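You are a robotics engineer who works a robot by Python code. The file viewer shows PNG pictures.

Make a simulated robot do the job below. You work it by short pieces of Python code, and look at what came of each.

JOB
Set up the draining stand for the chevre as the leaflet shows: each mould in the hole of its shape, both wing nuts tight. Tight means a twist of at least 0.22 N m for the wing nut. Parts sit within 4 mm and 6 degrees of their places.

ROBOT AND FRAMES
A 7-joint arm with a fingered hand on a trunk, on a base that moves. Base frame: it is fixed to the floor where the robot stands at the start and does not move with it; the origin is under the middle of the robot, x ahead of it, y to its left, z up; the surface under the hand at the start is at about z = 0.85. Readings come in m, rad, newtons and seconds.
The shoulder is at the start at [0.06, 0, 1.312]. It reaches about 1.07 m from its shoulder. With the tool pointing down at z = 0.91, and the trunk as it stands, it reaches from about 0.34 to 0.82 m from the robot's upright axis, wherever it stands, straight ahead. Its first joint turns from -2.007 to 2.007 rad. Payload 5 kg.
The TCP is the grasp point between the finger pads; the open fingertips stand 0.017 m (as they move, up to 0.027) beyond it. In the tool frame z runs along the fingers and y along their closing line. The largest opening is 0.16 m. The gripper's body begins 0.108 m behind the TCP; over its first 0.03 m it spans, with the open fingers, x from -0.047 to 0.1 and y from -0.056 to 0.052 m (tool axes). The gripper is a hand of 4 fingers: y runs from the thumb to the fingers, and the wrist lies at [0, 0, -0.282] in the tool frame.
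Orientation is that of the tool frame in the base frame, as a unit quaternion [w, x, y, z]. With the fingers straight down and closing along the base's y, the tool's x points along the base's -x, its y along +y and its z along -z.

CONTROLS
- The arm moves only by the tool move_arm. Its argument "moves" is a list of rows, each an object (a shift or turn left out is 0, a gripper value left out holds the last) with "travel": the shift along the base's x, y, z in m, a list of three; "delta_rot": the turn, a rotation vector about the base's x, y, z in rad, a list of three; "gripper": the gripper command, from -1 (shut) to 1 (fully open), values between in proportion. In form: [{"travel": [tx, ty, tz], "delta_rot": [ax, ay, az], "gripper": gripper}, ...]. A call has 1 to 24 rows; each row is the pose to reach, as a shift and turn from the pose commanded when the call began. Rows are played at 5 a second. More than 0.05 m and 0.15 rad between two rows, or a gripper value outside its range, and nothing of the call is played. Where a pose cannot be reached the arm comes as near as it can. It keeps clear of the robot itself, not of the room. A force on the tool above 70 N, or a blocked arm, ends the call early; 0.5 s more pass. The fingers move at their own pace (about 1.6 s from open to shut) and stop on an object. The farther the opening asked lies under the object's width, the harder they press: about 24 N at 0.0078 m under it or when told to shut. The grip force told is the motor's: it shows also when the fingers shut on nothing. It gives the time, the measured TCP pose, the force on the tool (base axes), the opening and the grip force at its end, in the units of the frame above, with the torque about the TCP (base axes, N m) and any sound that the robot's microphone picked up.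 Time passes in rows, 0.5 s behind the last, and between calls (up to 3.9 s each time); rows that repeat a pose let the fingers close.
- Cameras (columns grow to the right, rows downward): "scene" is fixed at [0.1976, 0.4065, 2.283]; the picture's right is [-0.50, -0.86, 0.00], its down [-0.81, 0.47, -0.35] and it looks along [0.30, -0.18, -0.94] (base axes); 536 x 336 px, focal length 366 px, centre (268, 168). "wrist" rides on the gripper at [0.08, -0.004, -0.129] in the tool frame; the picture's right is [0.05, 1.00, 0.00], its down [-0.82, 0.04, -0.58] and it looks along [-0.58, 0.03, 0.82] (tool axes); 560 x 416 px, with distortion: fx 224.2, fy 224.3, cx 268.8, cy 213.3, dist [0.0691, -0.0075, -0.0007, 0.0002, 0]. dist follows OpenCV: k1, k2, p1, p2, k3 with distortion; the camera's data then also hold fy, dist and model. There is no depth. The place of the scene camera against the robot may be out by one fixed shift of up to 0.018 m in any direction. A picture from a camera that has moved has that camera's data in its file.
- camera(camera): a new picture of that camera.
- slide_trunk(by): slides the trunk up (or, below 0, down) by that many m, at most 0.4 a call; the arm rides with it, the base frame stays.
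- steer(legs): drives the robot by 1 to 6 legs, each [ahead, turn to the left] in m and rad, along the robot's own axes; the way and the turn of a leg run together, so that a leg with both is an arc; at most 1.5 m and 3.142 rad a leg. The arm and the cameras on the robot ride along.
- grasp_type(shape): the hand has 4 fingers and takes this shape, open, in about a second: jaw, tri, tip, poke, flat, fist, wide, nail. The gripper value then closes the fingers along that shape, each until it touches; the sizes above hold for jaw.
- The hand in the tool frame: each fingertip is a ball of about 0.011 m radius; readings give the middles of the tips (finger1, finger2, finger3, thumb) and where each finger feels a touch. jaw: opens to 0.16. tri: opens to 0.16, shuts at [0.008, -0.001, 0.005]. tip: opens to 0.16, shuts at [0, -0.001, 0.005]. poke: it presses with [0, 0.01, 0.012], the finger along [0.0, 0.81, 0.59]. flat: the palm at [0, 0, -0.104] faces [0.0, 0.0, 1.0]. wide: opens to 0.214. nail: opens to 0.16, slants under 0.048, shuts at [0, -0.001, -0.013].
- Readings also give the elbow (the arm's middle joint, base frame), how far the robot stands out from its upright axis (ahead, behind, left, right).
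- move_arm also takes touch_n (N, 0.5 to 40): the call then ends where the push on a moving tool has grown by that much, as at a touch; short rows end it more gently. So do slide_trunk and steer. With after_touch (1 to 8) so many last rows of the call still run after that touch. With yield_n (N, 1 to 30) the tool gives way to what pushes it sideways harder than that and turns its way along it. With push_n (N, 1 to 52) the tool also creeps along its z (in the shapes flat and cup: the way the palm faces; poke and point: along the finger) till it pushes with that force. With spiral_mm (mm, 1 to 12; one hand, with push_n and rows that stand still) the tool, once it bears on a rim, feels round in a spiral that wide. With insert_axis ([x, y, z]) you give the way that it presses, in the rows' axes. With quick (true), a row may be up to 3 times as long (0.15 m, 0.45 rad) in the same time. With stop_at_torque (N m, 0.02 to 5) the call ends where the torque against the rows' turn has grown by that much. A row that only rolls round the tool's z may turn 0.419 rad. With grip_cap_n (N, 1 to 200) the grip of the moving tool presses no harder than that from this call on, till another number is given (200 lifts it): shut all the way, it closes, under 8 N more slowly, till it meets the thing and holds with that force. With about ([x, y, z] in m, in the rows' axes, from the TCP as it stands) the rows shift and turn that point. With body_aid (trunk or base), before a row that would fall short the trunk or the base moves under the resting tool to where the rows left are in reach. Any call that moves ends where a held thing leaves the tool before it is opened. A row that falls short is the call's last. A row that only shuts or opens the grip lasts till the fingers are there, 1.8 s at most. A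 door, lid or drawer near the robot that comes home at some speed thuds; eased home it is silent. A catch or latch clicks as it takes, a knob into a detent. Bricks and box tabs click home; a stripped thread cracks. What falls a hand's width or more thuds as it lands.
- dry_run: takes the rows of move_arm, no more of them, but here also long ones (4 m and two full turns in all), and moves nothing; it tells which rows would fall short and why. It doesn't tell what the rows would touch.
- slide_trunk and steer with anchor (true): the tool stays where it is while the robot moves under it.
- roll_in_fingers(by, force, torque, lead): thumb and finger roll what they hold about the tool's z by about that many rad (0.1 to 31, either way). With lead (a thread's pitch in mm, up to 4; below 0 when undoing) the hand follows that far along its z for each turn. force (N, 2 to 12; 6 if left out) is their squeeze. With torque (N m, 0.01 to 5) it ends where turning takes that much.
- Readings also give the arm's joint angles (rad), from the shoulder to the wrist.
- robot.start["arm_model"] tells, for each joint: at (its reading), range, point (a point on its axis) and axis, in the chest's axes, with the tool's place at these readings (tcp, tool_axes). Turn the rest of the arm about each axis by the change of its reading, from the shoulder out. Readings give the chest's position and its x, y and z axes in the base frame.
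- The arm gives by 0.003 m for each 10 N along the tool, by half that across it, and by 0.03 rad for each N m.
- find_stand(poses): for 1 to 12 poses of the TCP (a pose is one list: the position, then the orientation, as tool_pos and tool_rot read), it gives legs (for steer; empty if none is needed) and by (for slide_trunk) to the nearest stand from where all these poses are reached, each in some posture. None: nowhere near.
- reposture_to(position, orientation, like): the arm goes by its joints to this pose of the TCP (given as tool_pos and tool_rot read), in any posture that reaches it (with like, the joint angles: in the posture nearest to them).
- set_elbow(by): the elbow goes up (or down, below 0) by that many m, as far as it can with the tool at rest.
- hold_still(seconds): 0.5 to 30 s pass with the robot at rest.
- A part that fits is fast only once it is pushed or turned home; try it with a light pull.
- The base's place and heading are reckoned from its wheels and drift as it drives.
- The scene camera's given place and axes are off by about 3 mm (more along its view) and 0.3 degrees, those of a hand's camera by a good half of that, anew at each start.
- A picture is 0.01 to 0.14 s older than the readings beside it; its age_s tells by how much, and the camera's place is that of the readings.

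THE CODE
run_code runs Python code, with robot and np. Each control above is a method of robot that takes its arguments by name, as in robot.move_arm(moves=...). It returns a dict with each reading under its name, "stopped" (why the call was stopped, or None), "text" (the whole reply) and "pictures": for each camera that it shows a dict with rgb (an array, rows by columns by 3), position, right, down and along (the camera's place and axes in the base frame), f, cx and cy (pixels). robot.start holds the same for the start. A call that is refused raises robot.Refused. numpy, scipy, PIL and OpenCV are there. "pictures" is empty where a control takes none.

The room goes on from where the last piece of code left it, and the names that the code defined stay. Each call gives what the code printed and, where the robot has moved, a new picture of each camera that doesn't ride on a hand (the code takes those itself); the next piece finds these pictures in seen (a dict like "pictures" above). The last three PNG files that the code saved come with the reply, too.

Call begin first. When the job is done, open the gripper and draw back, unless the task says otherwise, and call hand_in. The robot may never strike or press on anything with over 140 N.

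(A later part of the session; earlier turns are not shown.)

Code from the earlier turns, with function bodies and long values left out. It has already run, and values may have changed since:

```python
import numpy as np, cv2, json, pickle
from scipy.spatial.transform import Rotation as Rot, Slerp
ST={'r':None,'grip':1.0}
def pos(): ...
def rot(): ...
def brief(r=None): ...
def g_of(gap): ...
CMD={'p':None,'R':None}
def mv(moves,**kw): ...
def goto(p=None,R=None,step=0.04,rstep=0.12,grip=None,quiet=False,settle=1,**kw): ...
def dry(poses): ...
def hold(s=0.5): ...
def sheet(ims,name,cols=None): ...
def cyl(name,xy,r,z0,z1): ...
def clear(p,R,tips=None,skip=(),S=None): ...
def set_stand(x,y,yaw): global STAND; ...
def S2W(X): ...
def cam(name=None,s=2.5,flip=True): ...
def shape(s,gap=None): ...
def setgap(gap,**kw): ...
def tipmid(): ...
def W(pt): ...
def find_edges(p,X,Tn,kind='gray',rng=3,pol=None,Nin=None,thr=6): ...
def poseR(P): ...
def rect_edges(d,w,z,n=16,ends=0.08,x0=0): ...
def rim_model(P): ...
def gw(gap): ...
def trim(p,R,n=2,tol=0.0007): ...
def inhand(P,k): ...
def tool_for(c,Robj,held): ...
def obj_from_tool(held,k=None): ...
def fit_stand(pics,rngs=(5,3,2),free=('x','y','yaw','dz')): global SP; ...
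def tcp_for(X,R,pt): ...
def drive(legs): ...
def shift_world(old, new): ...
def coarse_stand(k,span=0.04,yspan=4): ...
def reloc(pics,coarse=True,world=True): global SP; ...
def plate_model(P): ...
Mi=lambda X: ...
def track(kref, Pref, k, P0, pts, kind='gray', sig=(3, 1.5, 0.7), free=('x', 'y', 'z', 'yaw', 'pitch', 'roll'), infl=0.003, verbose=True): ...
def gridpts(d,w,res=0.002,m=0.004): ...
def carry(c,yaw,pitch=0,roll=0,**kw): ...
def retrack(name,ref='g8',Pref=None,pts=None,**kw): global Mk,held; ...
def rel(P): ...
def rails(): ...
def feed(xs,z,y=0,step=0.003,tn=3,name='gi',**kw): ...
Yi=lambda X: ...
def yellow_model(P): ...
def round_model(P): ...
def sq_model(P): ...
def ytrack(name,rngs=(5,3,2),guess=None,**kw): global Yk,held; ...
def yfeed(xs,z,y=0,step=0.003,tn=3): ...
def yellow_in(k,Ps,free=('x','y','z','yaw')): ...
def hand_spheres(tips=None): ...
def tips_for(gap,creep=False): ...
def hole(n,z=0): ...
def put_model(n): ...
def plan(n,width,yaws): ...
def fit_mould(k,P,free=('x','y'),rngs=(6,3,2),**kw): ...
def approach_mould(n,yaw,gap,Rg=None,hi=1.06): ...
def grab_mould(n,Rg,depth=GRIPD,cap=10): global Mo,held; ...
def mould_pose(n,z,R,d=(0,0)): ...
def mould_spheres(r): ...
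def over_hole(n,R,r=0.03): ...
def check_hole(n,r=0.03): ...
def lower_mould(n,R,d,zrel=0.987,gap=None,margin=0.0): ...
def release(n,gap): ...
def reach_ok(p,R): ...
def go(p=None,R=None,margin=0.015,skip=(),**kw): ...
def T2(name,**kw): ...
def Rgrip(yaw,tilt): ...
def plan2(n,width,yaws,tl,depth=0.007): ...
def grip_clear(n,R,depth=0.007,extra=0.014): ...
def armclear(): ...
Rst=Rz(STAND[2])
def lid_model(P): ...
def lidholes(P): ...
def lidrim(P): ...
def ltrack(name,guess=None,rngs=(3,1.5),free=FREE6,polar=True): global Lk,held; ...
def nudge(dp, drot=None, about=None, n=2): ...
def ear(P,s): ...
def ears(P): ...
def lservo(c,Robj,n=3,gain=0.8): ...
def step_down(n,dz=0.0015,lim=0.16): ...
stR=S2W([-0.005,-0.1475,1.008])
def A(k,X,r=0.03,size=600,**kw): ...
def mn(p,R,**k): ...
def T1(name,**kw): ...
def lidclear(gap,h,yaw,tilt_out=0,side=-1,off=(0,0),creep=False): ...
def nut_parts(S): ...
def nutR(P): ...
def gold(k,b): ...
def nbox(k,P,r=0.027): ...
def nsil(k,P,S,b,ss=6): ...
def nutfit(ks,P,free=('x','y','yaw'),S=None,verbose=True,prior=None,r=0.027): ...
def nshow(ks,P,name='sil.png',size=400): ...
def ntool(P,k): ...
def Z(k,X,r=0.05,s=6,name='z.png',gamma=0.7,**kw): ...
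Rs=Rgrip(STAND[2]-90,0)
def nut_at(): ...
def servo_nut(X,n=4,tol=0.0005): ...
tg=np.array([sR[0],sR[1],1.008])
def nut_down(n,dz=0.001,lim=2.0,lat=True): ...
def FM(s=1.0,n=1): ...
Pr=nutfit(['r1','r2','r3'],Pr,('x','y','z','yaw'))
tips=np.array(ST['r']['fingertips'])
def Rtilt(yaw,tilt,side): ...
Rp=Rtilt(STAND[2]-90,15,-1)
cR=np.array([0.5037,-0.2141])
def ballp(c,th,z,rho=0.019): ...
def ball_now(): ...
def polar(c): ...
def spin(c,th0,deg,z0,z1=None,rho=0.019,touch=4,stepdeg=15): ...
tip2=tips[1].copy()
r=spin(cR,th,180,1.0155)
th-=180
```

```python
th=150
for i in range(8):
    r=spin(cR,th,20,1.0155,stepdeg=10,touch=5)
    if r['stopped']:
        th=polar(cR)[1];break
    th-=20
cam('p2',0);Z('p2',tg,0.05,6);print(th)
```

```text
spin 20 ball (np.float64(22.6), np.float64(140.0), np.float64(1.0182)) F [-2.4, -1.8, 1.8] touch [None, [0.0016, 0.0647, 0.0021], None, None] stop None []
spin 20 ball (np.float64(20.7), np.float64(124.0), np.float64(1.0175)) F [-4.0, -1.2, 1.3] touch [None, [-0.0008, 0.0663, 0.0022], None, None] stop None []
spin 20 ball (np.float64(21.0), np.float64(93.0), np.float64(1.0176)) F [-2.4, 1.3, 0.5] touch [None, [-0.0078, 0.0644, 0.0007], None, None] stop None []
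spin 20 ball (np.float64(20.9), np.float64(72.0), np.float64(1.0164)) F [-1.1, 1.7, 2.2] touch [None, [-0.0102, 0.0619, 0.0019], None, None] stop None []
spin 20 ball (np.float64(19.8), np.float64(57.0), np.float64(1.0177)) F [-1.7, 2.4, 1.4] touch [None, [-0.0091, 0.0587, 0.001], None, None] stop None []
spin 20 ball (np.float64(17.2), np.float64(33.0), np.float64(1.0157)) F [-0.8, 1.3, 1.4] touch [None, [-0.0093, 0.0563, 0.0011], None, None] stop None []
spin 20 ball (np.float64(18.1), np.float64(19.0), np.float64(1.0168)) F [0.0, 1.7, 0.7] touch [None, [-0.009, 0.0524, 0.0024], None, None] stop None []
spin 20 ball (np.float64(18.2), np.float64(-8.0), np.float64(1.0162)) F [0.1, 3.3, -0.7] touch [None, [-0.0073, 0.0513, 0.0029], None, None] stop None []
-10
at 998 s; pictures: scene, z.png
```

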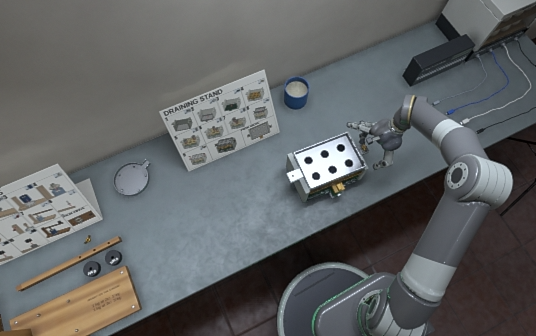

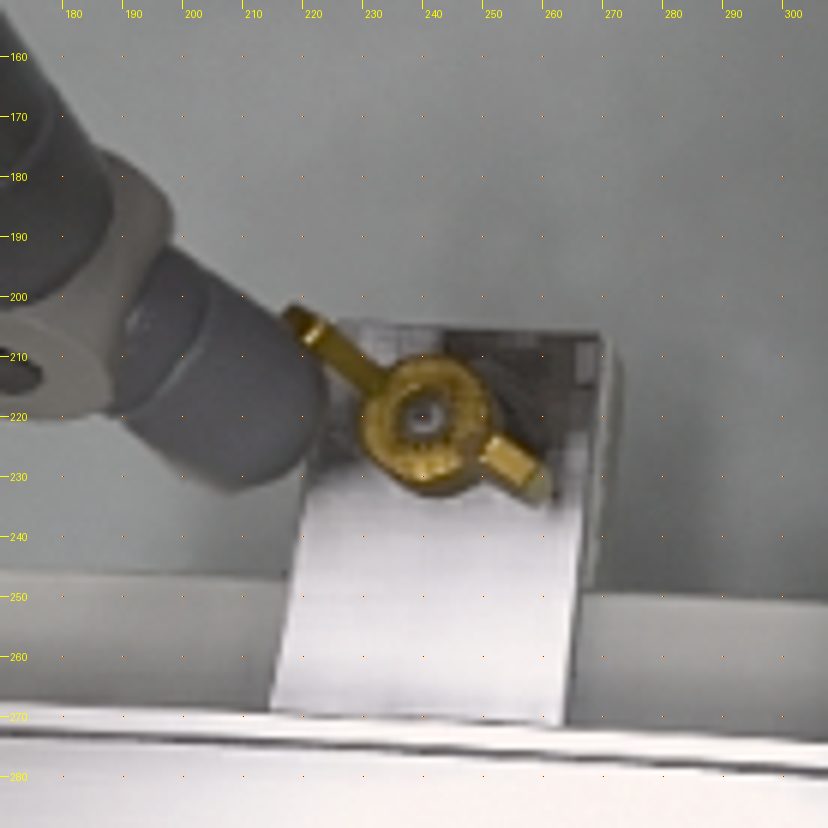

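```python
def nut_meas(k,guess):
    hold(0.5);cam(k,0)
    best=None
    Q=nutfit([k],guess,('z','yaw'),verbose=False)
    Q2=nutfit([k],Q,('x','y','yaw'),verbose=False)
    print(k,'z',round(Q['z'],4),'yaw',round(Q['yaw'],1),'dxy',np.round(1000*(np.array([Q2['x'],Q2['y']])-[guess['x'],guess['y']]),1))
    return Q
Pr=dict(Pr,x=cR[0],y=cR[1]);Q=nut_meas('p2',dict(Pr,yaw=-50))
def spin_to(c,deg,z0,z1=None,touch=7,chunk=90):
    global th
    z1=z0 if z1 is None else z1
    done=0
    while done<deg-1:
        d=min(chunk,deg-done)
        r=spin(c,th,d,z0+(z1-z0)*done/deg,z0+(z1-z0)*(done+d)/deg,touch=touch,stepdeg=10)
        if r['stopped']:
            th=polar(c)[1];return False
        th-=d;done+=d
    return True
ok=spin_to(cR,360,1.0155)
print(ok,th)
Q=nut_meas('p3',dict(Pr,yaw=-50))
sheet([Z(k,tg,0.04,7,None) for k in ('p2','p3')],'z.png',2)
```

```text
p2 z 1.0004 yaw -41.9 dxy [-1.  -0.5]
spin 90 ball (np.float64(18.7), np.float64(-98.0), np.float64(1.0159)) F [1.6, -0.5, -0.6] touch [None, [0.0047, 0.046, 0.0081], None, None] stop None []
spin 90 ball (np.float64(21.0), np.float64(170.0), np.float64(1.0155)) F [-1.5, -1.8, 0.7] touch [None, [0.0061, 0.0602, 0.011], None, None] stop None []
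spin 90 ball (np.float64(20.9), np.float64(87.0), np.float64(1.0164)) F [-2.2, 1.9, 1.5] touch [None, [-0.0077, 0.0631, 0.0037], None, None] stop None []
spin 90 ball (np.float64(18.0), np.float64(-6.0), np.float64(1.0158)) F [0.4, 2.2, 0.4] touch [None, [-0.0071, 0.0501, 0.0031], None, None] stop None []
True -370
p3 z 1.0041 yaw -42.5 dxy [-0.8 -0.5]
at 1008 s; pictures: scene, z.png
```

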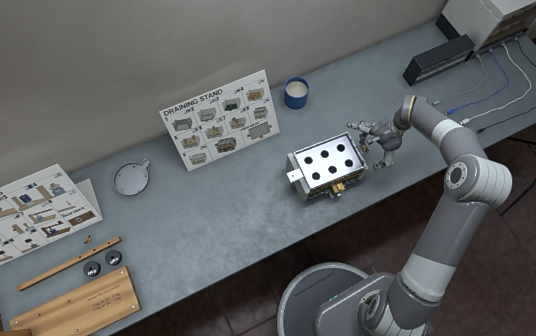

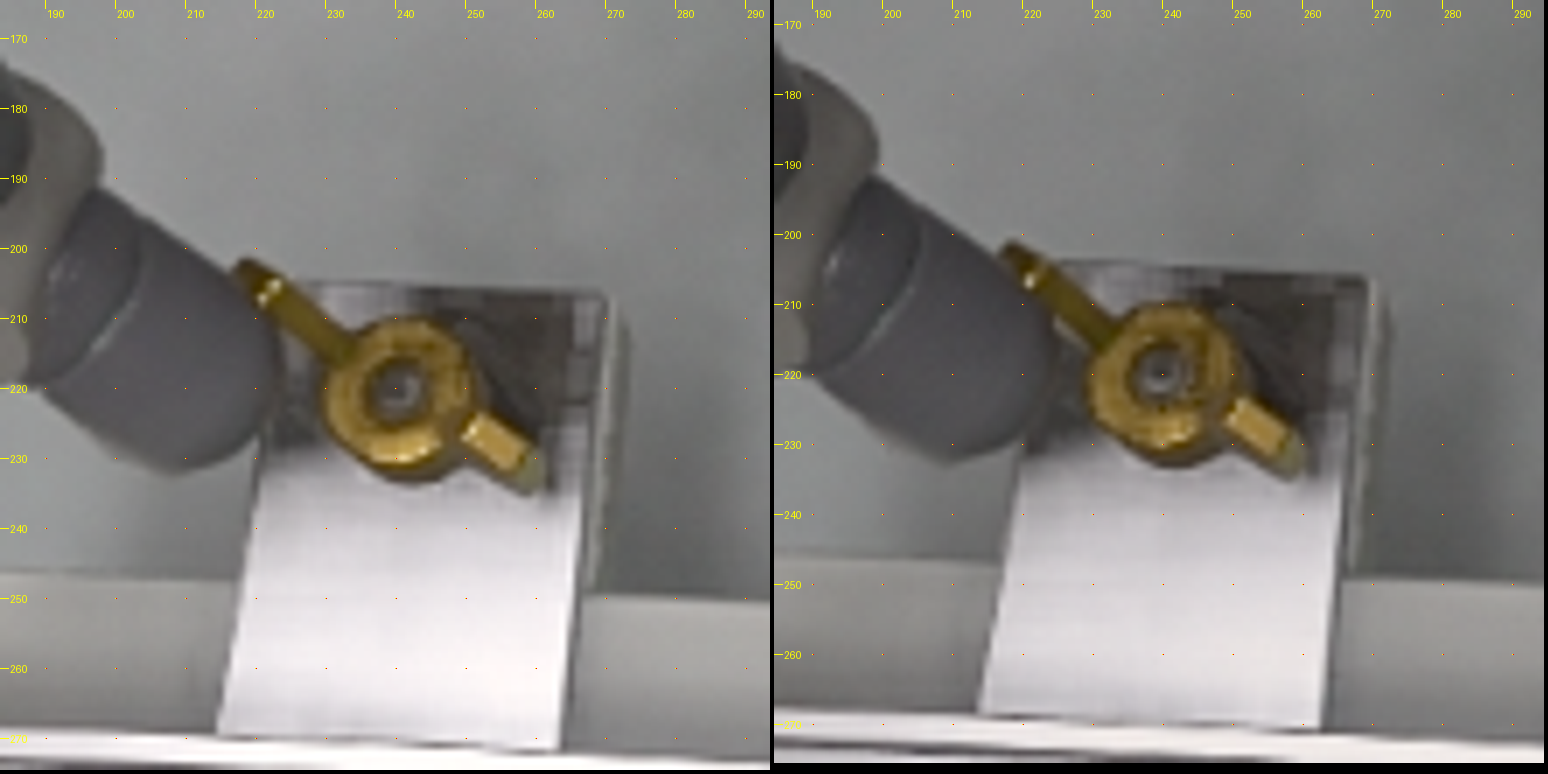

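```python
ok=spin_to(cR,360,1.0155,1.0145,chunk=180);print(ok,th)
def unhook(c):
    global th
    z=CMD['p'][2]+Rp.apply(tip2)[2]
    spin(c,th,-20,z,stepdeg=10,touch=8);th+=20
    goto(CMD['p']+[0,0,0.035],step=0.012,quiet=True)
unhook(cR)
def views(st,side,tag,R=None):
    R=R or Rs;ks=[]
    for i,(dx,dy,dz) in enumerate([(0,-0.05,0.045),(0,0.0,0.04),(0,0.06,0.045)]):
        go(st+Rst.apply([dx,dy,dz]),R,margin=0.008,quiet=True);hold(0.5);cam(f'{tag}{i}',0);ks.append(f'{tag}{i}')
    return ks
ks=views(stR,-1,'q')
Pr2=nutfit(ks,dict(Pr,yaw=-45),('x','y','z','yaw'))
sheet([Z(k,tg-[0,0,0.004],0.028,9,None) for k in ['r3']+ks[1:]],'z.png',3)
```

```text
spin 180 ball (np.float64(22.9), np.float64(168.0), np.float64(1.0145)) F [-0.9, -2.7, -0.2] touch [None, [0.0064, 0.0597, 0.0114], None, None] stop None []
spin 180 ball (np.float64(15.6), np.float64(-3.0), np.float64(1.0136)) F [0.1, 2.3, -0.6] touch [None, [-0.0077, 0.049, 0.0032], None, None] stop None []
True -730
spin -20 ball (np.float64(16.5), np.float64(10.0), np.float64(1.0153)) F [0.4, -0.2, 0.4] touch None stop None []
{'x': 0.5033, 'y': -0.2136, 'z': 0.9976, 'yaw': -41.8, 'pitch': 0.0, 'roll': 0.0} res 75.6
at 1023 s; pictures: scene, z.png
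```

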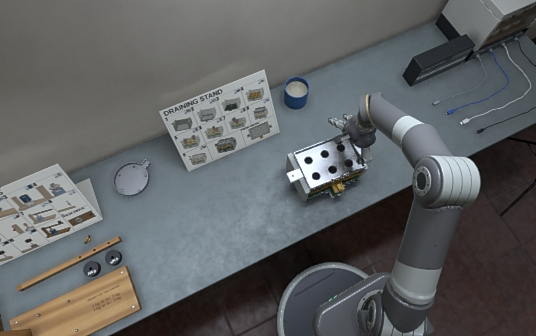

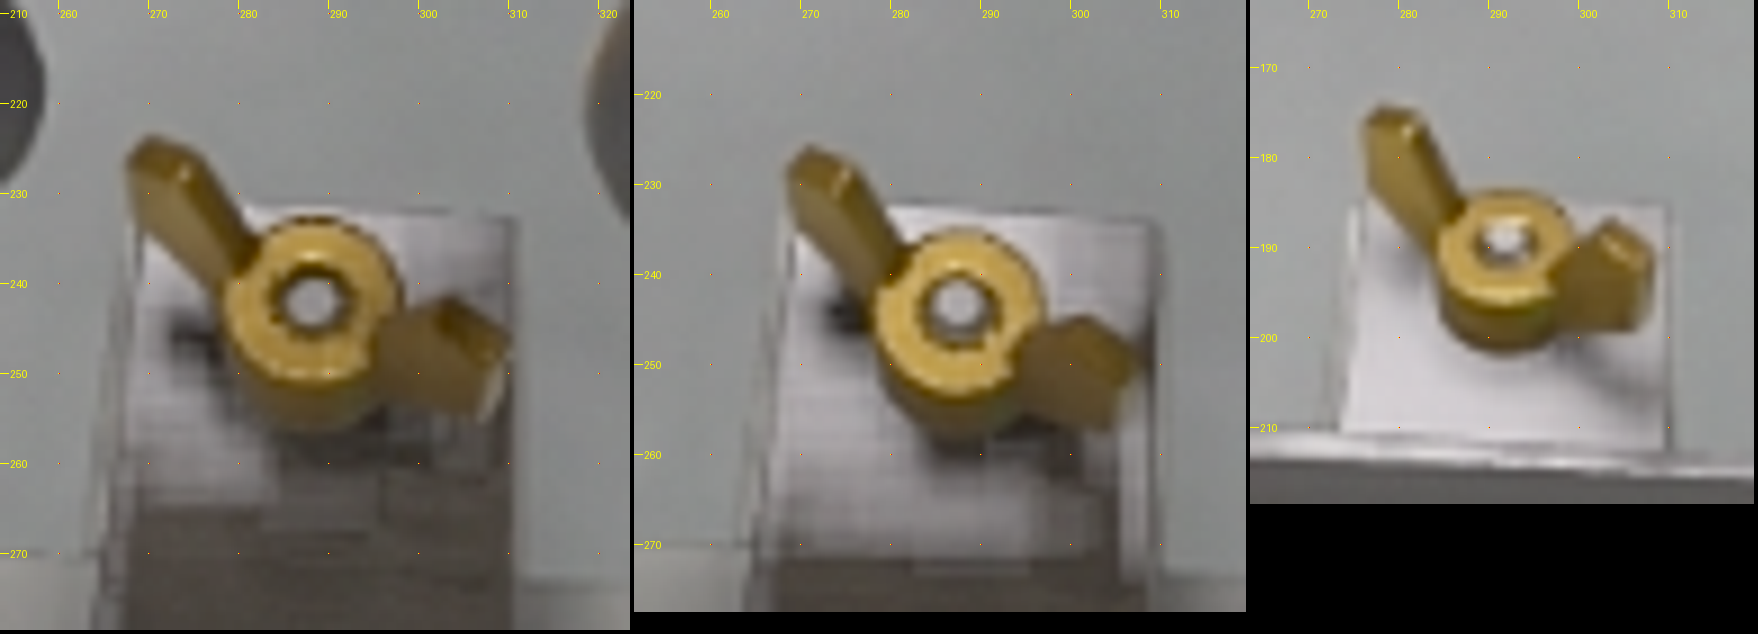

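```python
def spin_to(c,deg,z0,z1=None,touch=6,chunk=90,fmax=5.5):
    global th
    z1=z0 if z1 is None else z1
    done=0
    while done<deg-1:
        d=min(chunk,deg-done)
        r=spin(c,th,d,z0+(z1-z0)*done/deg,z0+(z1-z0)*(done+d)/deg,touch=touch,stepdeg=10)
        if r['stopped']:
            th=polar(c)[1];print('stopped after about',done);return False
        th-=d;done+=d
        if np.hypot(*r['force'][:2])>fmax: print('force high after',done);return False
    return True
def hook(c,th_,z,skip):
    global th
    th=th_
    go(ballp(c,th,1.055)-Rp.apply(tip2),Rp,margin=0.008,quiet=True);trim(CMD['p'],Rp)
    r=go(ballp(c,th,z)-Rp.apply(tip2),Rp,margin=0.002,step=0.006,touch_n=3,skip=skip,quiet=True);print('hook',polar(c),r['stopped'])
hook(cR,-132,1.0135,('studR',))
ok=spin_to(cR,1080,1.0135,1.011);print(ok,th);brief()
cam('p4',0);Z('p4',tg,0.05,6);
```

```text
hook (np.float64(21.0), np.float64(-135.0), np.float64(1.0142)) None
spin 90 ball (np.float64(21.1), np.float64(153.0), np.float64(1.0107)) F [-0.8, -3.0, 0.2] touch [None, [0.0048, 0.0648, 0.0021], None, None] stop None []
spin 90 ball (np.float64(20.8), np.float64(39.0), np.float64(1.0099)) F [0.7, 0.4, -0.2] touch [None, [-0.0089, 0.0605, 0.0003], None, None] stop None []
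spin 90 ball (np.float64(20.1), np.float64(-43.0), np.float64(1.0121)) F [2.2, 1.8, -0.7] touch [None, [-0.0035, 0.047, 0.0048], None, None] stop None []
spin 90 ball (np.float64(22.2), np.float64(-131.0), np.float64(1.0108)) F [1.9, -1.9, 0.0] touch [None, [0.0077, 0.0489, 0.0079], None, None] stop None []
spin 90 ball (np.float64(21.7), np.float64(147.0), np.float64(1.0107)) F [-1.9, -2.1, 0.2] touch [None, [0.0036, 0.0656, 0.0025], None, None] stop None []
spin 90 ball (np.float64(19.3), np.float64(47.0), np.float64(1.0108)) F [-1.0, 2.7, 0.6] touch [None, [-0.009, 0.0601, -0.0004], None, None] stop None []
spin 90 ball (np.float64(22.4), np.float64(-35.0), np.float64(1.0107)) F [3.2, 4.3, -0.9] touch [None, [-0.0043, 0.0487, 0.0055], None, None] stop None []
spin 90 ball (np.float64(17.8), np.float64(-73.0), np.float64(1.0104)) F [7.8, -0.9, -0.7] touch [None, [0.0009, 0.0464, 0.0066], None, None] stop stopped in row 7: the force on the tool changed by as much as was asked; the commanded pose now lies on the row's line, as far along as the tool got []
stopped after about 630
False -73.0
t 1046.8 pos [0.455, -0.2241, 1.0162] zyx [-98.8  -2.6  14.6] F [7.8, -0.9, -0.7] M [0.0, -0.02, 0.03] gap 0.086 gf 0.1 stop stopped in row 7: the force on the tool changed by as much as was asked; the commanded pose now lies on the row's line, as far along as the tool got {'touch': [None, [0.0009, 0.0464, 0.0066], None, None]}
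at 1047 s; pictures: scene, z.png
```

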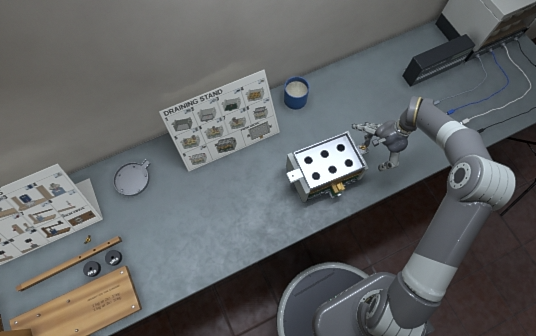

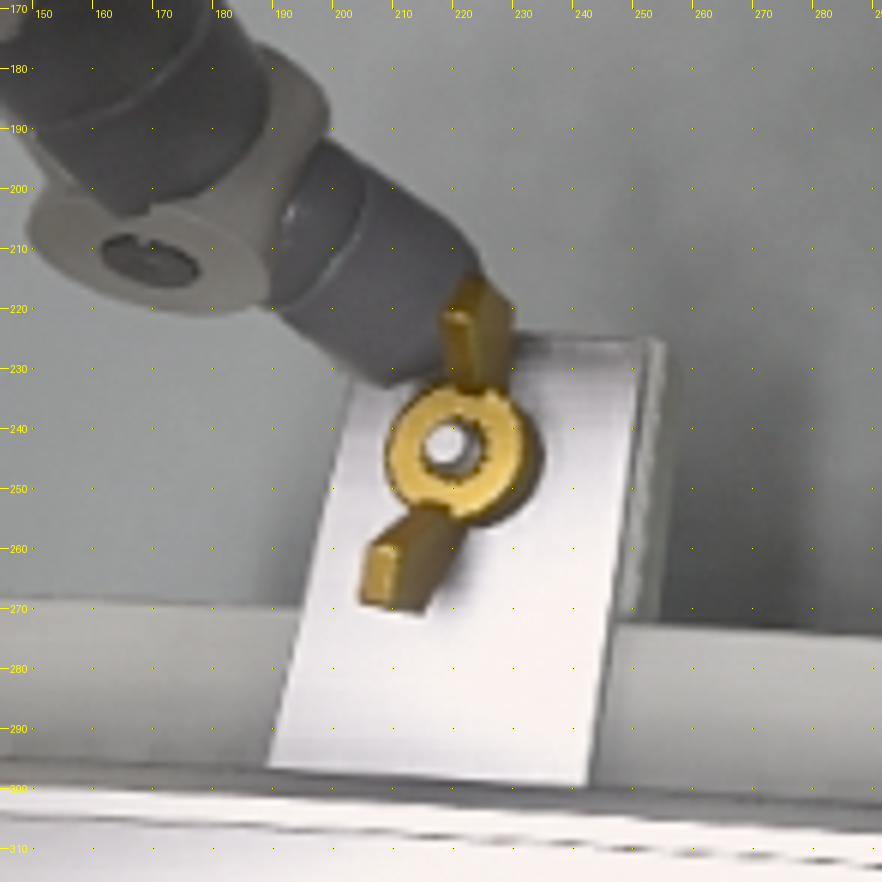

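```python
unhook(cR)
ks=views(stR,-1,'u')
Pr3=nutfit(ks,dict(Pr2,yaw=-106,z=0.995),('x','y','z','yaw'))
nshow(ks,Pr3)
go(stR+Rst.apply([0,-0.01,0.06]),Rs,margin=0.008,quiet=True)
mv([{'gripper':g_of(0.015)}]*3,grip_cap_n=200);hold(0.5);tips=np.array(ST['r']['fingertips']);print(tips,ST['r']['finger_gap'])
def forkpose(c,phi,h,tilt,side,out=0.0):
    R=Rtilt(phi-90,tilt,side)
    X=np.array([c[0],c[1],0.9945+h])+Rst.apply([0,side*out,0])
    return X-R.apply([0,-0.001,0.005]),R
for tilt,h in [(0,0.019),(8,0.018),(12,0.018),(15,0.019)]:
    out=[]
    for phi in (135,120,100,80,60,40,20,-10,-45,-60,-80,-100,-120,-140):
        p,R=forkpose(cR,phi,h,tilt,-1);c=clear(p,R,tips=tips,skip=('studR',))
        out.append((phi,round(c['lid']*1000,1),round(c['standearR']*1000-3.5,1)))
    print(tilt,h,out)
print(reach_ok(*forkpose(cR,135,0.06,12,-1)))
```

```text
spin -20 ball (np.float64(17.4), np.float64(-71.0), np.float64(1.0109)) F [5.2, -3.4, -2.2] touch [None, [0.0005, 0.04, 0.0064], None, None] stop None []
{'x': 0.5038, 'y': -0.2143, 'z': 0.9944, 'yaw': -108.2, 'pitch': 0.0, 'roll': 0.0} res 73.3
[[ 0.0305  0.1215 -0.0128]
 [-0.0005  0.0177  0.0061]
 [-0.03    0.1239 -0.0146]
 [-0.0002 -0.02    0.0034]] 0.0145
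0 0.019 [(135, 5.1, 4.9), (120, 0.0, 4.9), (100, -3.6, 4.9), (80, -4.9, 5.1), (60, -3.3, 4.9), (40, -0.7, 4.9), (20, 7.9, 4.9), (-10, 21.8, 4.9), (-45, 7.1, 4.9), (-60, 2.3, 4.9), (-80, -1.7, 4.9), (-100, -3.0, 4.9), (-120, -1.9, 4.9), (-140, 2.1, 4.9)]
8 0.018 [(135, 7.7, 3.1), (120, 3.1, 2.6), (100, -0.7, 2.1), (80, -1.7, 1.9), (60, -0.5, 2.0), (40, 3.6, 2.5), (20, 10.3, 3.3), (-10, 22.0, 3.9), (-45, 9.6, 2.4), (-60, 5.1, 1.9), (-80, 1.6, 1.5), (-100, 0.3, 1.4), (-120, 1.5, 1.6), (-140, 4.8, 2.0)]
12 0.018 [(135, 9.0, 2.4), (120, 4.6, 1.6), (100, 1.2, 0.9), (80, 0.3, 0.6), (60, 1.4, 0.8), (40, 5.0, 1.5), (20, 11.6, 2.6), (-10, 22.2, 4.0), (-45, 10.9, 1.8), (-60, 6.8, 1.0), (-80, 3.1, 0.4), (-100, 2.0, 0.2), (-120, 3.0, 0.5), (-140, 6.5, 1.2)]
15 0.019 [(135, 10.3, 2.9), (120, 6.2, 1.9), (100, 2.8, 1.0), (80, 1.9, 0.7), (60, 3.1, 1.0), (40, 6.7, 1.8), (20, 12.7, 3.2), (-10, 22.2, 5.1), (-45, 11.1, 2.3), (-60, 7.4, 1.4), (-80, 4.0, 0.6), (-100, 2.7, 0.3), (-120, 3.8, 0.7), (-140, 7.1, 1.5)]
(True, 'every row is in reach')
at 1058 s; pictures: scene, sil.png
```

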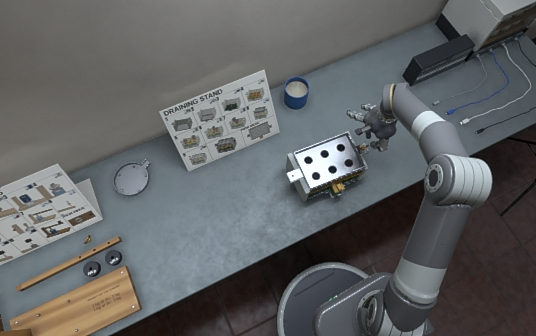

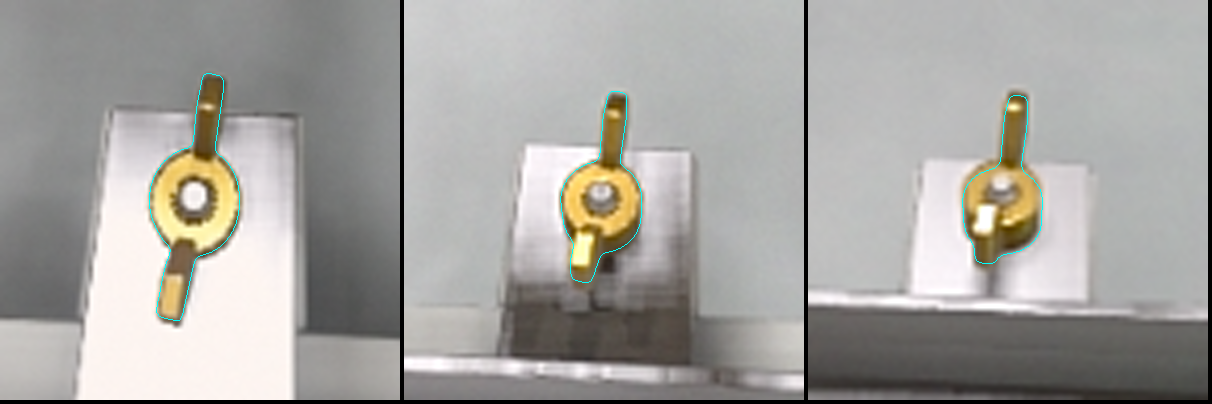

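```python
FK=dict(c=cR,h=0.019,tilt=14,side=-1,out=0.001)
def fp(phi,dh=0): return forkpose(FK['c'],phi,FK['h']+dh,FK['tilt'],FK['side'],FK['out'])
phi=-36
p,R=fp(phi,0.035);go(p,R,margin=0.008,quiet=True);print(trim(p,R,3))
p,R=fp(phi,0.012);go(p,R,margin=0.003,step=0.006,touch_n=3,skip=('studR',),quiet=True);print(trim(p,R,2))
p,R=fp(phi);r=go(p,R,margin=0.001,step=0.004,touch_n=3,skip=('studR',));print(p-pos())
def twist_read(n=5):
    Fs=[];Ms=[];ps=[]
    for i in range(n):
        r=hold(0.5);Fs.append(r.get('mean force',r['force']));Ms.append(r['moment']);ps.append(pos())
    F=np.mean(Fs,0);M=np.mean(Ms,0);d=np.mean(ps,0)-[FK['c'][0],FK['c'][1],1.01]
    tq=M[2]+np.cross(d,F)[2]
    y=rot().apply([0,1,0]);tp=np.array(r['fingertips']);mid=W((tp[1]+tp[3])/2)
    print('phi %.1f tq %.3f'%(np.degrees(np.arctan2(y[1],y[0])),tq),'F',np.round(Rst.inv().apply(F),1),'gap',r['finger_gap'],'gf',r['grasp_force'],'mid',np.round(1000*Rst.inv().apply(mid-[FK['c'][0],FK['c'][1],0.9945]),1),'touch',[None if t is None else np.round(np.array(t)*1000,0).tolist() for t in r.get('touch',[])],'tipx',np.round(tp[[1,3],0]*1000,1),'spare',np.round(tp[[0,2],1]*1000))
    return tq,F
tq0,_=twist_read(8)
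cam('f0',0);Z('f0',tg,0.05,7);
```

```text
[-0.001  -0.0006 -0.0007]
[-0.0001 -0.0008 -0.0004]
t 1067.2 pos [0.5056, -0.2174, 1.0174] zyx [-125.6   -2.5   14. ] F [0.0, -0.6, 0.0] M [-0.04, 0.0, 0.01] gap 0.0146 gf 0.1 stop None {}
[-0.0015  0.0005  0.0008]
phi -35.3 tq -0.008 F [ 0.1  0.1 -0.2] gap 0.0146 gf 0.1 mid [ 1.2 -1.5 18.5] touch [] tipx [-0.5 -0.2] spare [125. 124.]
at 1071 s; pictures: scene, z.png
```

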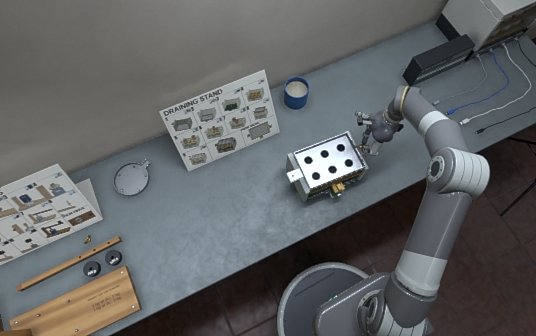

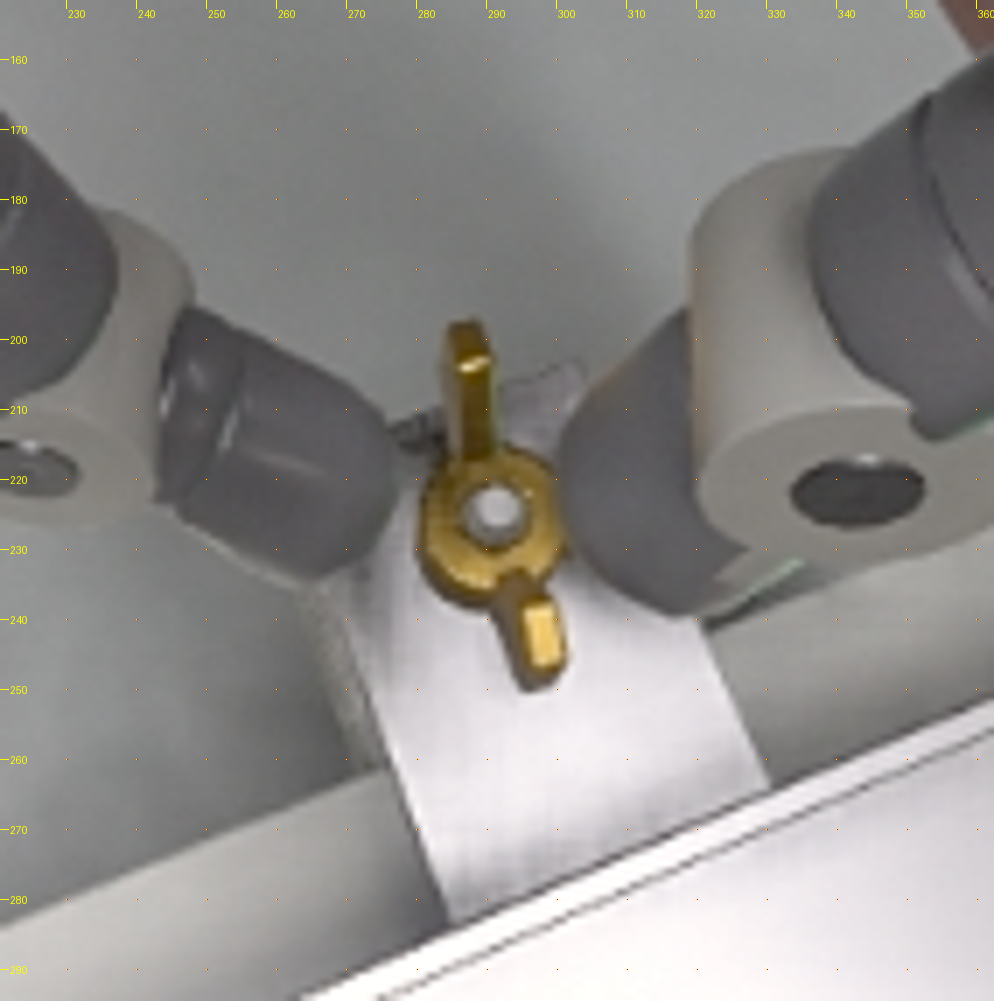

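```python
def roll(deg,F=None,gain=0.00012):
    axz=CMD['R'].apply([0,0,1]);G=Rot.from_rotvec(axz*np.radians(deg))   # +deg: clockwise seen from above
    dp=np.zeros(3) if F is None else np.clip(np.array(F)*gain*np.array([1,1,0.6]),-0.0007,0.0007)
    c=CMD['p']+CMD['R'].apply([0,-0.001,0.005])
    return nudge(dp,G,about=c)
def twist(n,deg=5,lim=0.33,flim=5.0,F=None):
    for i in range(n):
        r=roll(deg,F)
        snd=[(k,r[k]) for k in r if k not in ('stopped','text','t','tool_pos','tool_rot','force','moment','finger_gap','grasp_force','shape','fingertips','joint angles','elbow',"joints allow a turn about the tool's z of",'trunk travel left (down, up)','robot x, y, heading','stands out','chest position','chest axes','pictures','touch','mean force')]
        if snd: print('!!',snd)
        tq,F=twist_read(4)
        if tq>lim or np.linalg.norm(F[:2])>flim or r['stopped']: break
    return tq,F
tq,F=twist(9,5,lim=0.22)
cam('f1',0);Z('f1',tg,0.05,7);
```

```text
phi -40.5 tq 0.020 F [-0.1 -0.  -0. ] gap 0.0146 gf 0.1 mid [ 1.4 -1.8 18.2] touch [] tipx [-0.5 -0.2] spare [125. 124.]
phi -45.2 tq -0.001 F [-0.2 -0.   0.1] gap 0.0146 gf 0.2 mid [ 0.5 -2.4 18.7] touch [] tipx [-0.5 -0.2] spare [125. 124.]
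phi -50.1 tq -0.017 F [-0.   0.3 -0.1] gap 0.0146 gf 0.1 mid [ 1.2 -2.5 17.9] touch [] tipx [-0.5 -0.2] spare [125. 124.]
phi -55.3 tq 0.006 F [-0.3  0.1  0.1] gap 0.015 gf 0.2 mid [-0.  -2.6 18.2] touch [] tipx [-0.5 -0.2] spare [125. 124.]
phi -60.2 tq 0.014 F [-1.2 -0.1  0.2] gap 0.0154 gf 0.0 mid [ 0.5 -2.5 18.2] touch [None, None, None, [9.0, -13.0, 5.0]] tipx [-0.5  0.5] spare [125. 124.]
phi -65.3 tq 0.044 F [-3.1  0.2 -0. ] gap 0.0155 gf 0.0 mid [-0.2 -2.5 18.8] touch [None, None, None, [8.0, -13.0, 5.0]] tipx [-0.5  0.2] spare [125. 124.]
phi -70.2 tq 0.059 F [-4.4 -0.3  0. ] gap 0.0145 gf 0.0 mid [-0.7 -2.2 19.3] touch [None, [-8.0, 12.0, 8.0], None, [7.0, -13.0, 6.0]] tipx [0.3 0.2] spare [125. 124.]
phi -75.1 tq 0.148 F [-2.8  0.4  0.2] gap 0.0166 gf 5.0 mid [-0.3 -0.6 19.6] touch [None, [-7.0, 12.0, 6.0], None, [7.0, -13.0, 6.0]] tipx [0.4 0.2] spare [97. 96.]
phi -80.2 tq 0.214 F [-2.8 -0.8  0. ] gap 0.0171 gf 6.8 mid [-1.1 -0.5 18.8] touch [None, [-7.0, 13.0, 8.0], None, [7.0, -14.0, 6.0]] tipx [0.2 0.2] spare [94. 95.]
at 1096 s; pictures: scene, z.png
```

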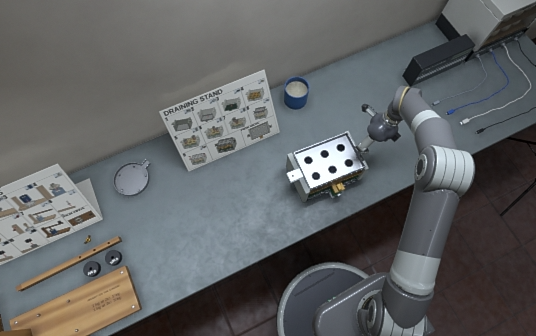

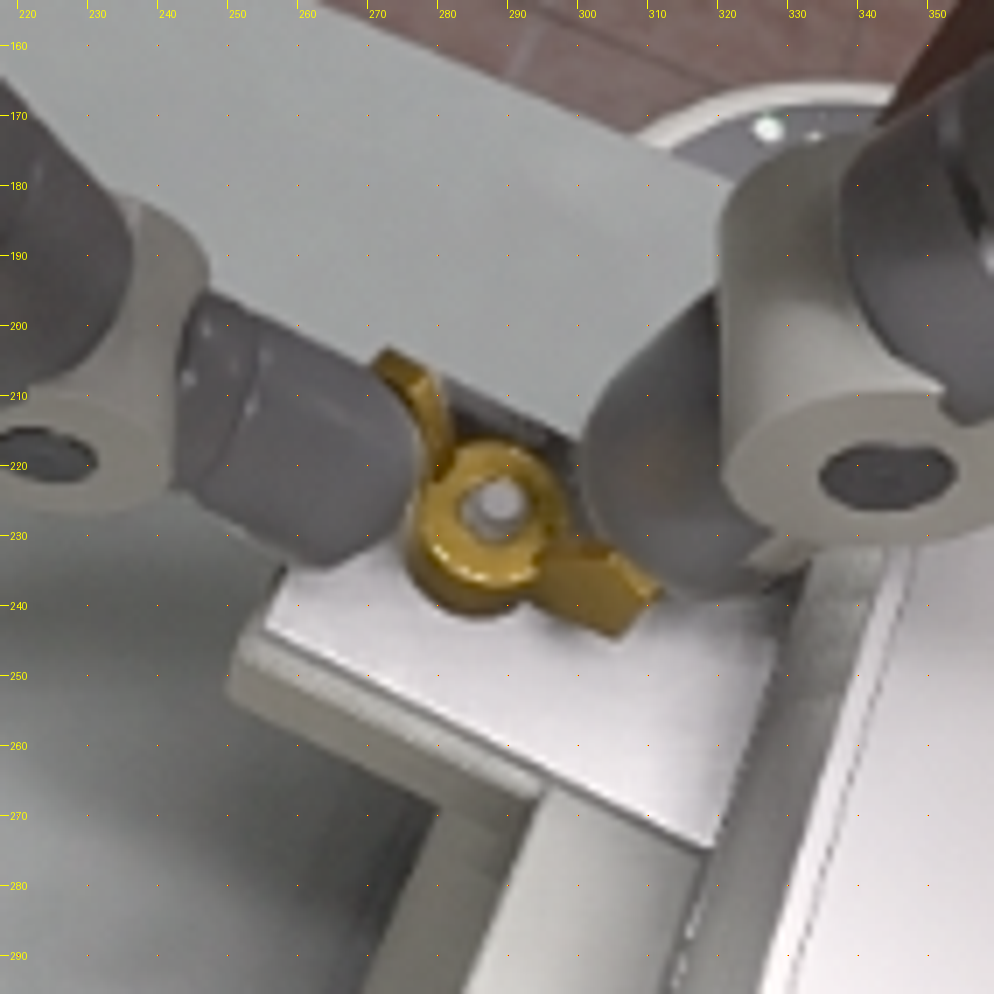

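```python
def wing(k,guess):
    cam(k,0);Q=nutfit([k],guess,('x','y','yaw'),verbose=False);print('   wing',round(Q['yaw'],1),np.round(1000*(np.array([Q['x'],Q['y']])-FK['c']),1));return Q
Q=wing('f1',dict(Pr3,yaw=-118))
for i in range(10):
    tq,F=twist(1,3,F=F);Q=wing('f2',dict(Pr3,yaw=Q['yaw']))
    if tq>0.33 or np.linalg.norm(F[:2])>5.5: break
twist_read(10)
Z('f2',tg,0.05,7);
```

```text
wing -123.0 [-2.1  0.2]
phi -83.3 tq 0.254 F [-0.5  1.4  0.3] gap 0.0171 gf 5.7 mid [-1.1 -1.  18.9] touch [None, [-7.0, 13.0, 8.0], None, [7.0, -14.0, 6.0]] tipx [0.2 0.2] spare [97. 98.]
   wing -124.8 [-1.8  0.1]
phi -86.0 tq 0.250 F [-0.4  0.9  0.6] gap 0.0171 gf 5.7 mid [-1.1 -0.7 19. ] touch [None, [-7.0, 13.0, 7.0], None, [7.0, -14.0, 7.0]] tipx [0.2 0.2] spare [95. 95.]
   wing -127.4 [-1.9  0.2]
phi -89.5 tq 0.290 F [-0.7  0.7  0.5] gap 0.017 gf 4.9 mid [-1.2 -0.8 19.1] touch [None, [-7.0, 14.0, 7.0], None, [7.0, -14.0, 6.0]] tipx [-0.1  0.2] spare [98. 98.]
   wing -129.9 [-1.3  0.5]
phi -92.1 tq 0.291 F [-0.5  0.4  0.3] gap 0.0171 gf 6.7 mid [-1.2 -0.4 19.5] touch [None, [-7.0, 14.0, 7.0], None, [7.0, -14.0, 6.0]] tipx [0.  0.2] spare [96. 95.]
   wing -132.8 [-1.6  0.3]
phi -95.5 tq 0.312 F [-0.7  0.3  2.6] gap 0.017 gf 4.9 mid [-1.4  0.  19.3] touch [None, [-7.0, 14.0, 7.0], None, [7.0, -14.0, 6.0]] tipx [ 0.  -0.2] spare [95. 93.]
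   wing -136.5 [-1.3  0.3]
phi -98.2 tq 0.318 F [0.2 0.4 1. ] gap 0.0174 gf 7.7 mid [-1.4  0.  19.4] touch [None, [-6.0, 14.0, 7.0], None, [7.0, -14.0, 6.0]] tipx [ 0.  -0.2] spare [96. 95.]
   wing -138.6 [-1.2  0.4]
phi -101.2 tq 0.307 F [-0.   2.3  0.7] gap 0.0174 gf 7.0 mid [-2.4 -0.5 18.8] touch [None, [-7.0, 14.0, 6.0], None, [7.0, -14.0, 7.0]] tipx [ 0.  -0.2] spare [94. 95.]
   wing -141.6 [-1.6  0.3]
phi -104.4 tq 0.354 F [-0.3  1.3  0.6] gap 0.0173 gf 7.5 mid [-2.2 -0.2 18.9] touch [None, [-6.0, 14.0, 7.0], None, [7.0, -14.0, 7.0]] tipx [ 0.  -0.2] spare [94. 95.]
   wing -144.8 [-1.7  0.1]
phi -104.4 tq 0.338 F [-0.2  1.2  0.6] gap 0.0173 gf 6.6 mid [-2.2 -0.2 18.9] touch [None, [-6.0, 14.0, 8.0], None, [7.0, -13.0, 7.0]] tipx [ 0.  -0.2] spare [94. 95.]
at 1122 s; pictures: scene, z.png
```

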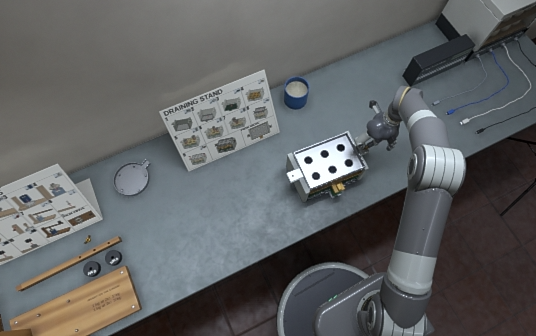

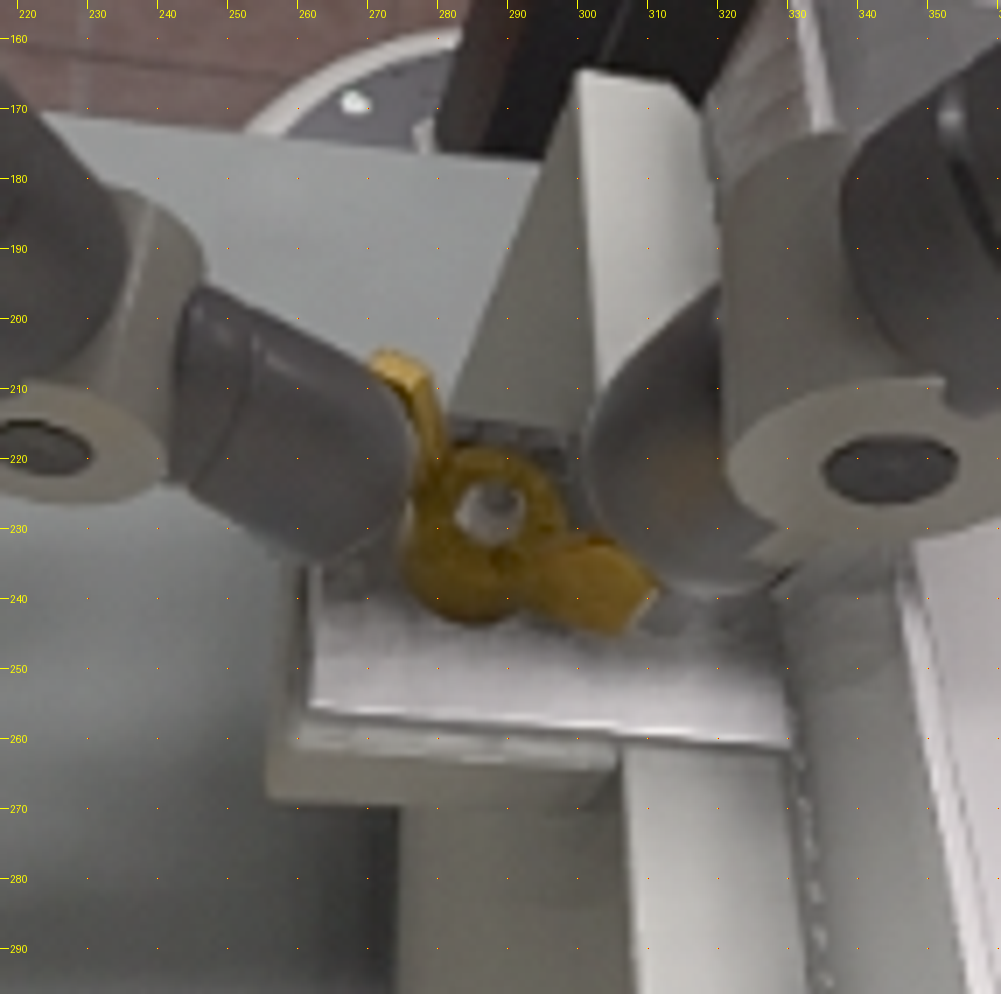

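```python
for i in range(3): roll(-8)
twist_read(3)
goto(CMD['p']+[0,0,0.04],step=0.008,touch_n=5);brief()
go(stR+Rst.apply([0,-0.01,0.07]),Rs,margin=0.008,quiet=True)
setgap(0.085)
ks=views(stR,-1,'v')
Pr4=nutfit(ks,dict(Pr3,yaw=-145),('x','y','z','yaw'))
nshow(ks,Pr4)
```

```text
phi -80.8 tq -0.013 F [0.1 0.  0. ] gap 0.0153 gf 0.1 mid [-0.8 -0.4 20. ] touch [] tipx [-0.4  0.4] spare [123. 125.]
t 1128.7 pos [0.5025, -0.2166, 1.0574] zyx [-171.1   -2.6   13.8] F [0.5, -0.8, -0.2] M [-0.03, -0.01, 0.0] gap 0.0153 gf 0.0 stop None {}
t 1128.7 pos [0.5025, -0.2166, 1.0574] zyx [-171.1   -2.6   13.8] F [0.5, -0.8, -0.2] M [-0.03, -0.01, 0.0] gap 0.0153 gf 0.0 stop None {}
{'x': 0.5042, 'y': -0.2149, 'z': 0.9946, 'yaw': -136.3, 'pitch': 0.0, 'roll': 0.0} res 77.5
at 1137 s; pictures: scene, sil.png
```

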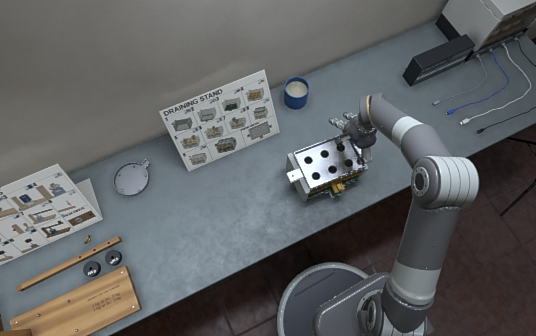

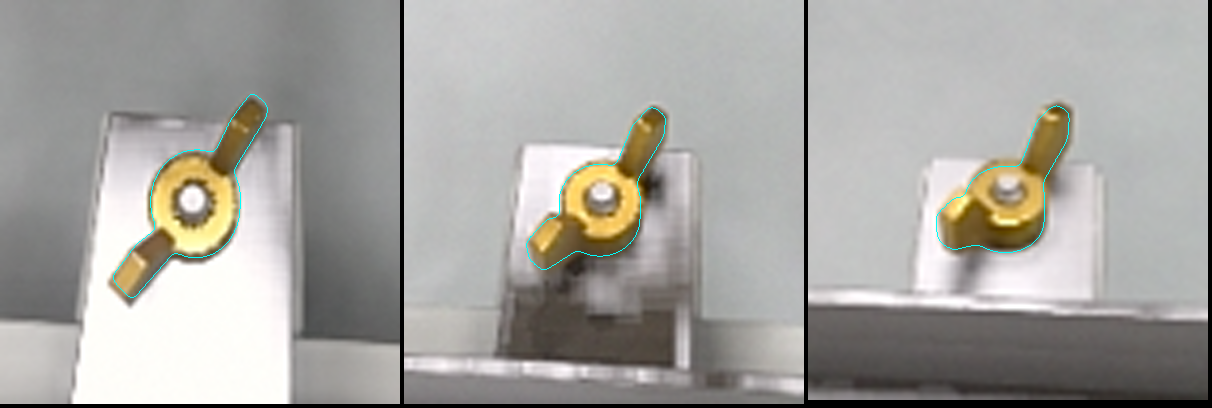

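```python
cyl('nutR',cR,0.019,0.994,1.014)
go(S2W([-0.02,-0.08,1.16]),Rs)
shape('wide');mv([{'gripper':1}]*3)
go([0.48,0.2,1.20],Rgrip(-30,0))
go([0.36,0.50,1.20],Rgrip(50,0))
print(reach_ok(np.array([0.25,0.55,1.2]),Rgrip(75,-15)))
go([0.25,0.55,1.2],Rgrip(75,-15));hold(0.5);cam('left1',2.5)
print(ST['r']['joint angles'])
```

```text
t 1138.0 pos [0.4992, -0.1446, 1.1597] zyx [-99.8  -0.    0.2] F [0.7, -0.5, -0.2] M [-0.02, 0.02, -0.01] gap 0.0844 gf 0.1 stop None {}
t 1142.7 pos [0.4803, 0.2008, 1.1975] zyx [-29.9  -0.2   0.3] F [-0.2, -0.4, 0.7] M [0.02, -0.03, 0.01] gap 0.2119 gf 0.1 stop None {}
t 1145.7 pos [0.3591, 0.5004, 1.1988] zyx [50.1  0.3  0. ] F [-0.4, 0.4, -0.4] M [0.02, 0.0, 0.0] gap 0.2119 gf 0.0 stop None {}
(True, 'every row is in reach')
t 1147.3 pos [0.2496, 0.5496, 1.1999] zyx [75.8 -3.7 14.4] F [0.5, 0.6, -1.1] M [0.03, 0.04, 0.03] gap 0.2119 gf 0.1 stop None {}
[0.216, 0.213, 1.407, 2.189, -0.449, 0.787, -1.826]
at 1148 s; pictures: scene, left1.png
```

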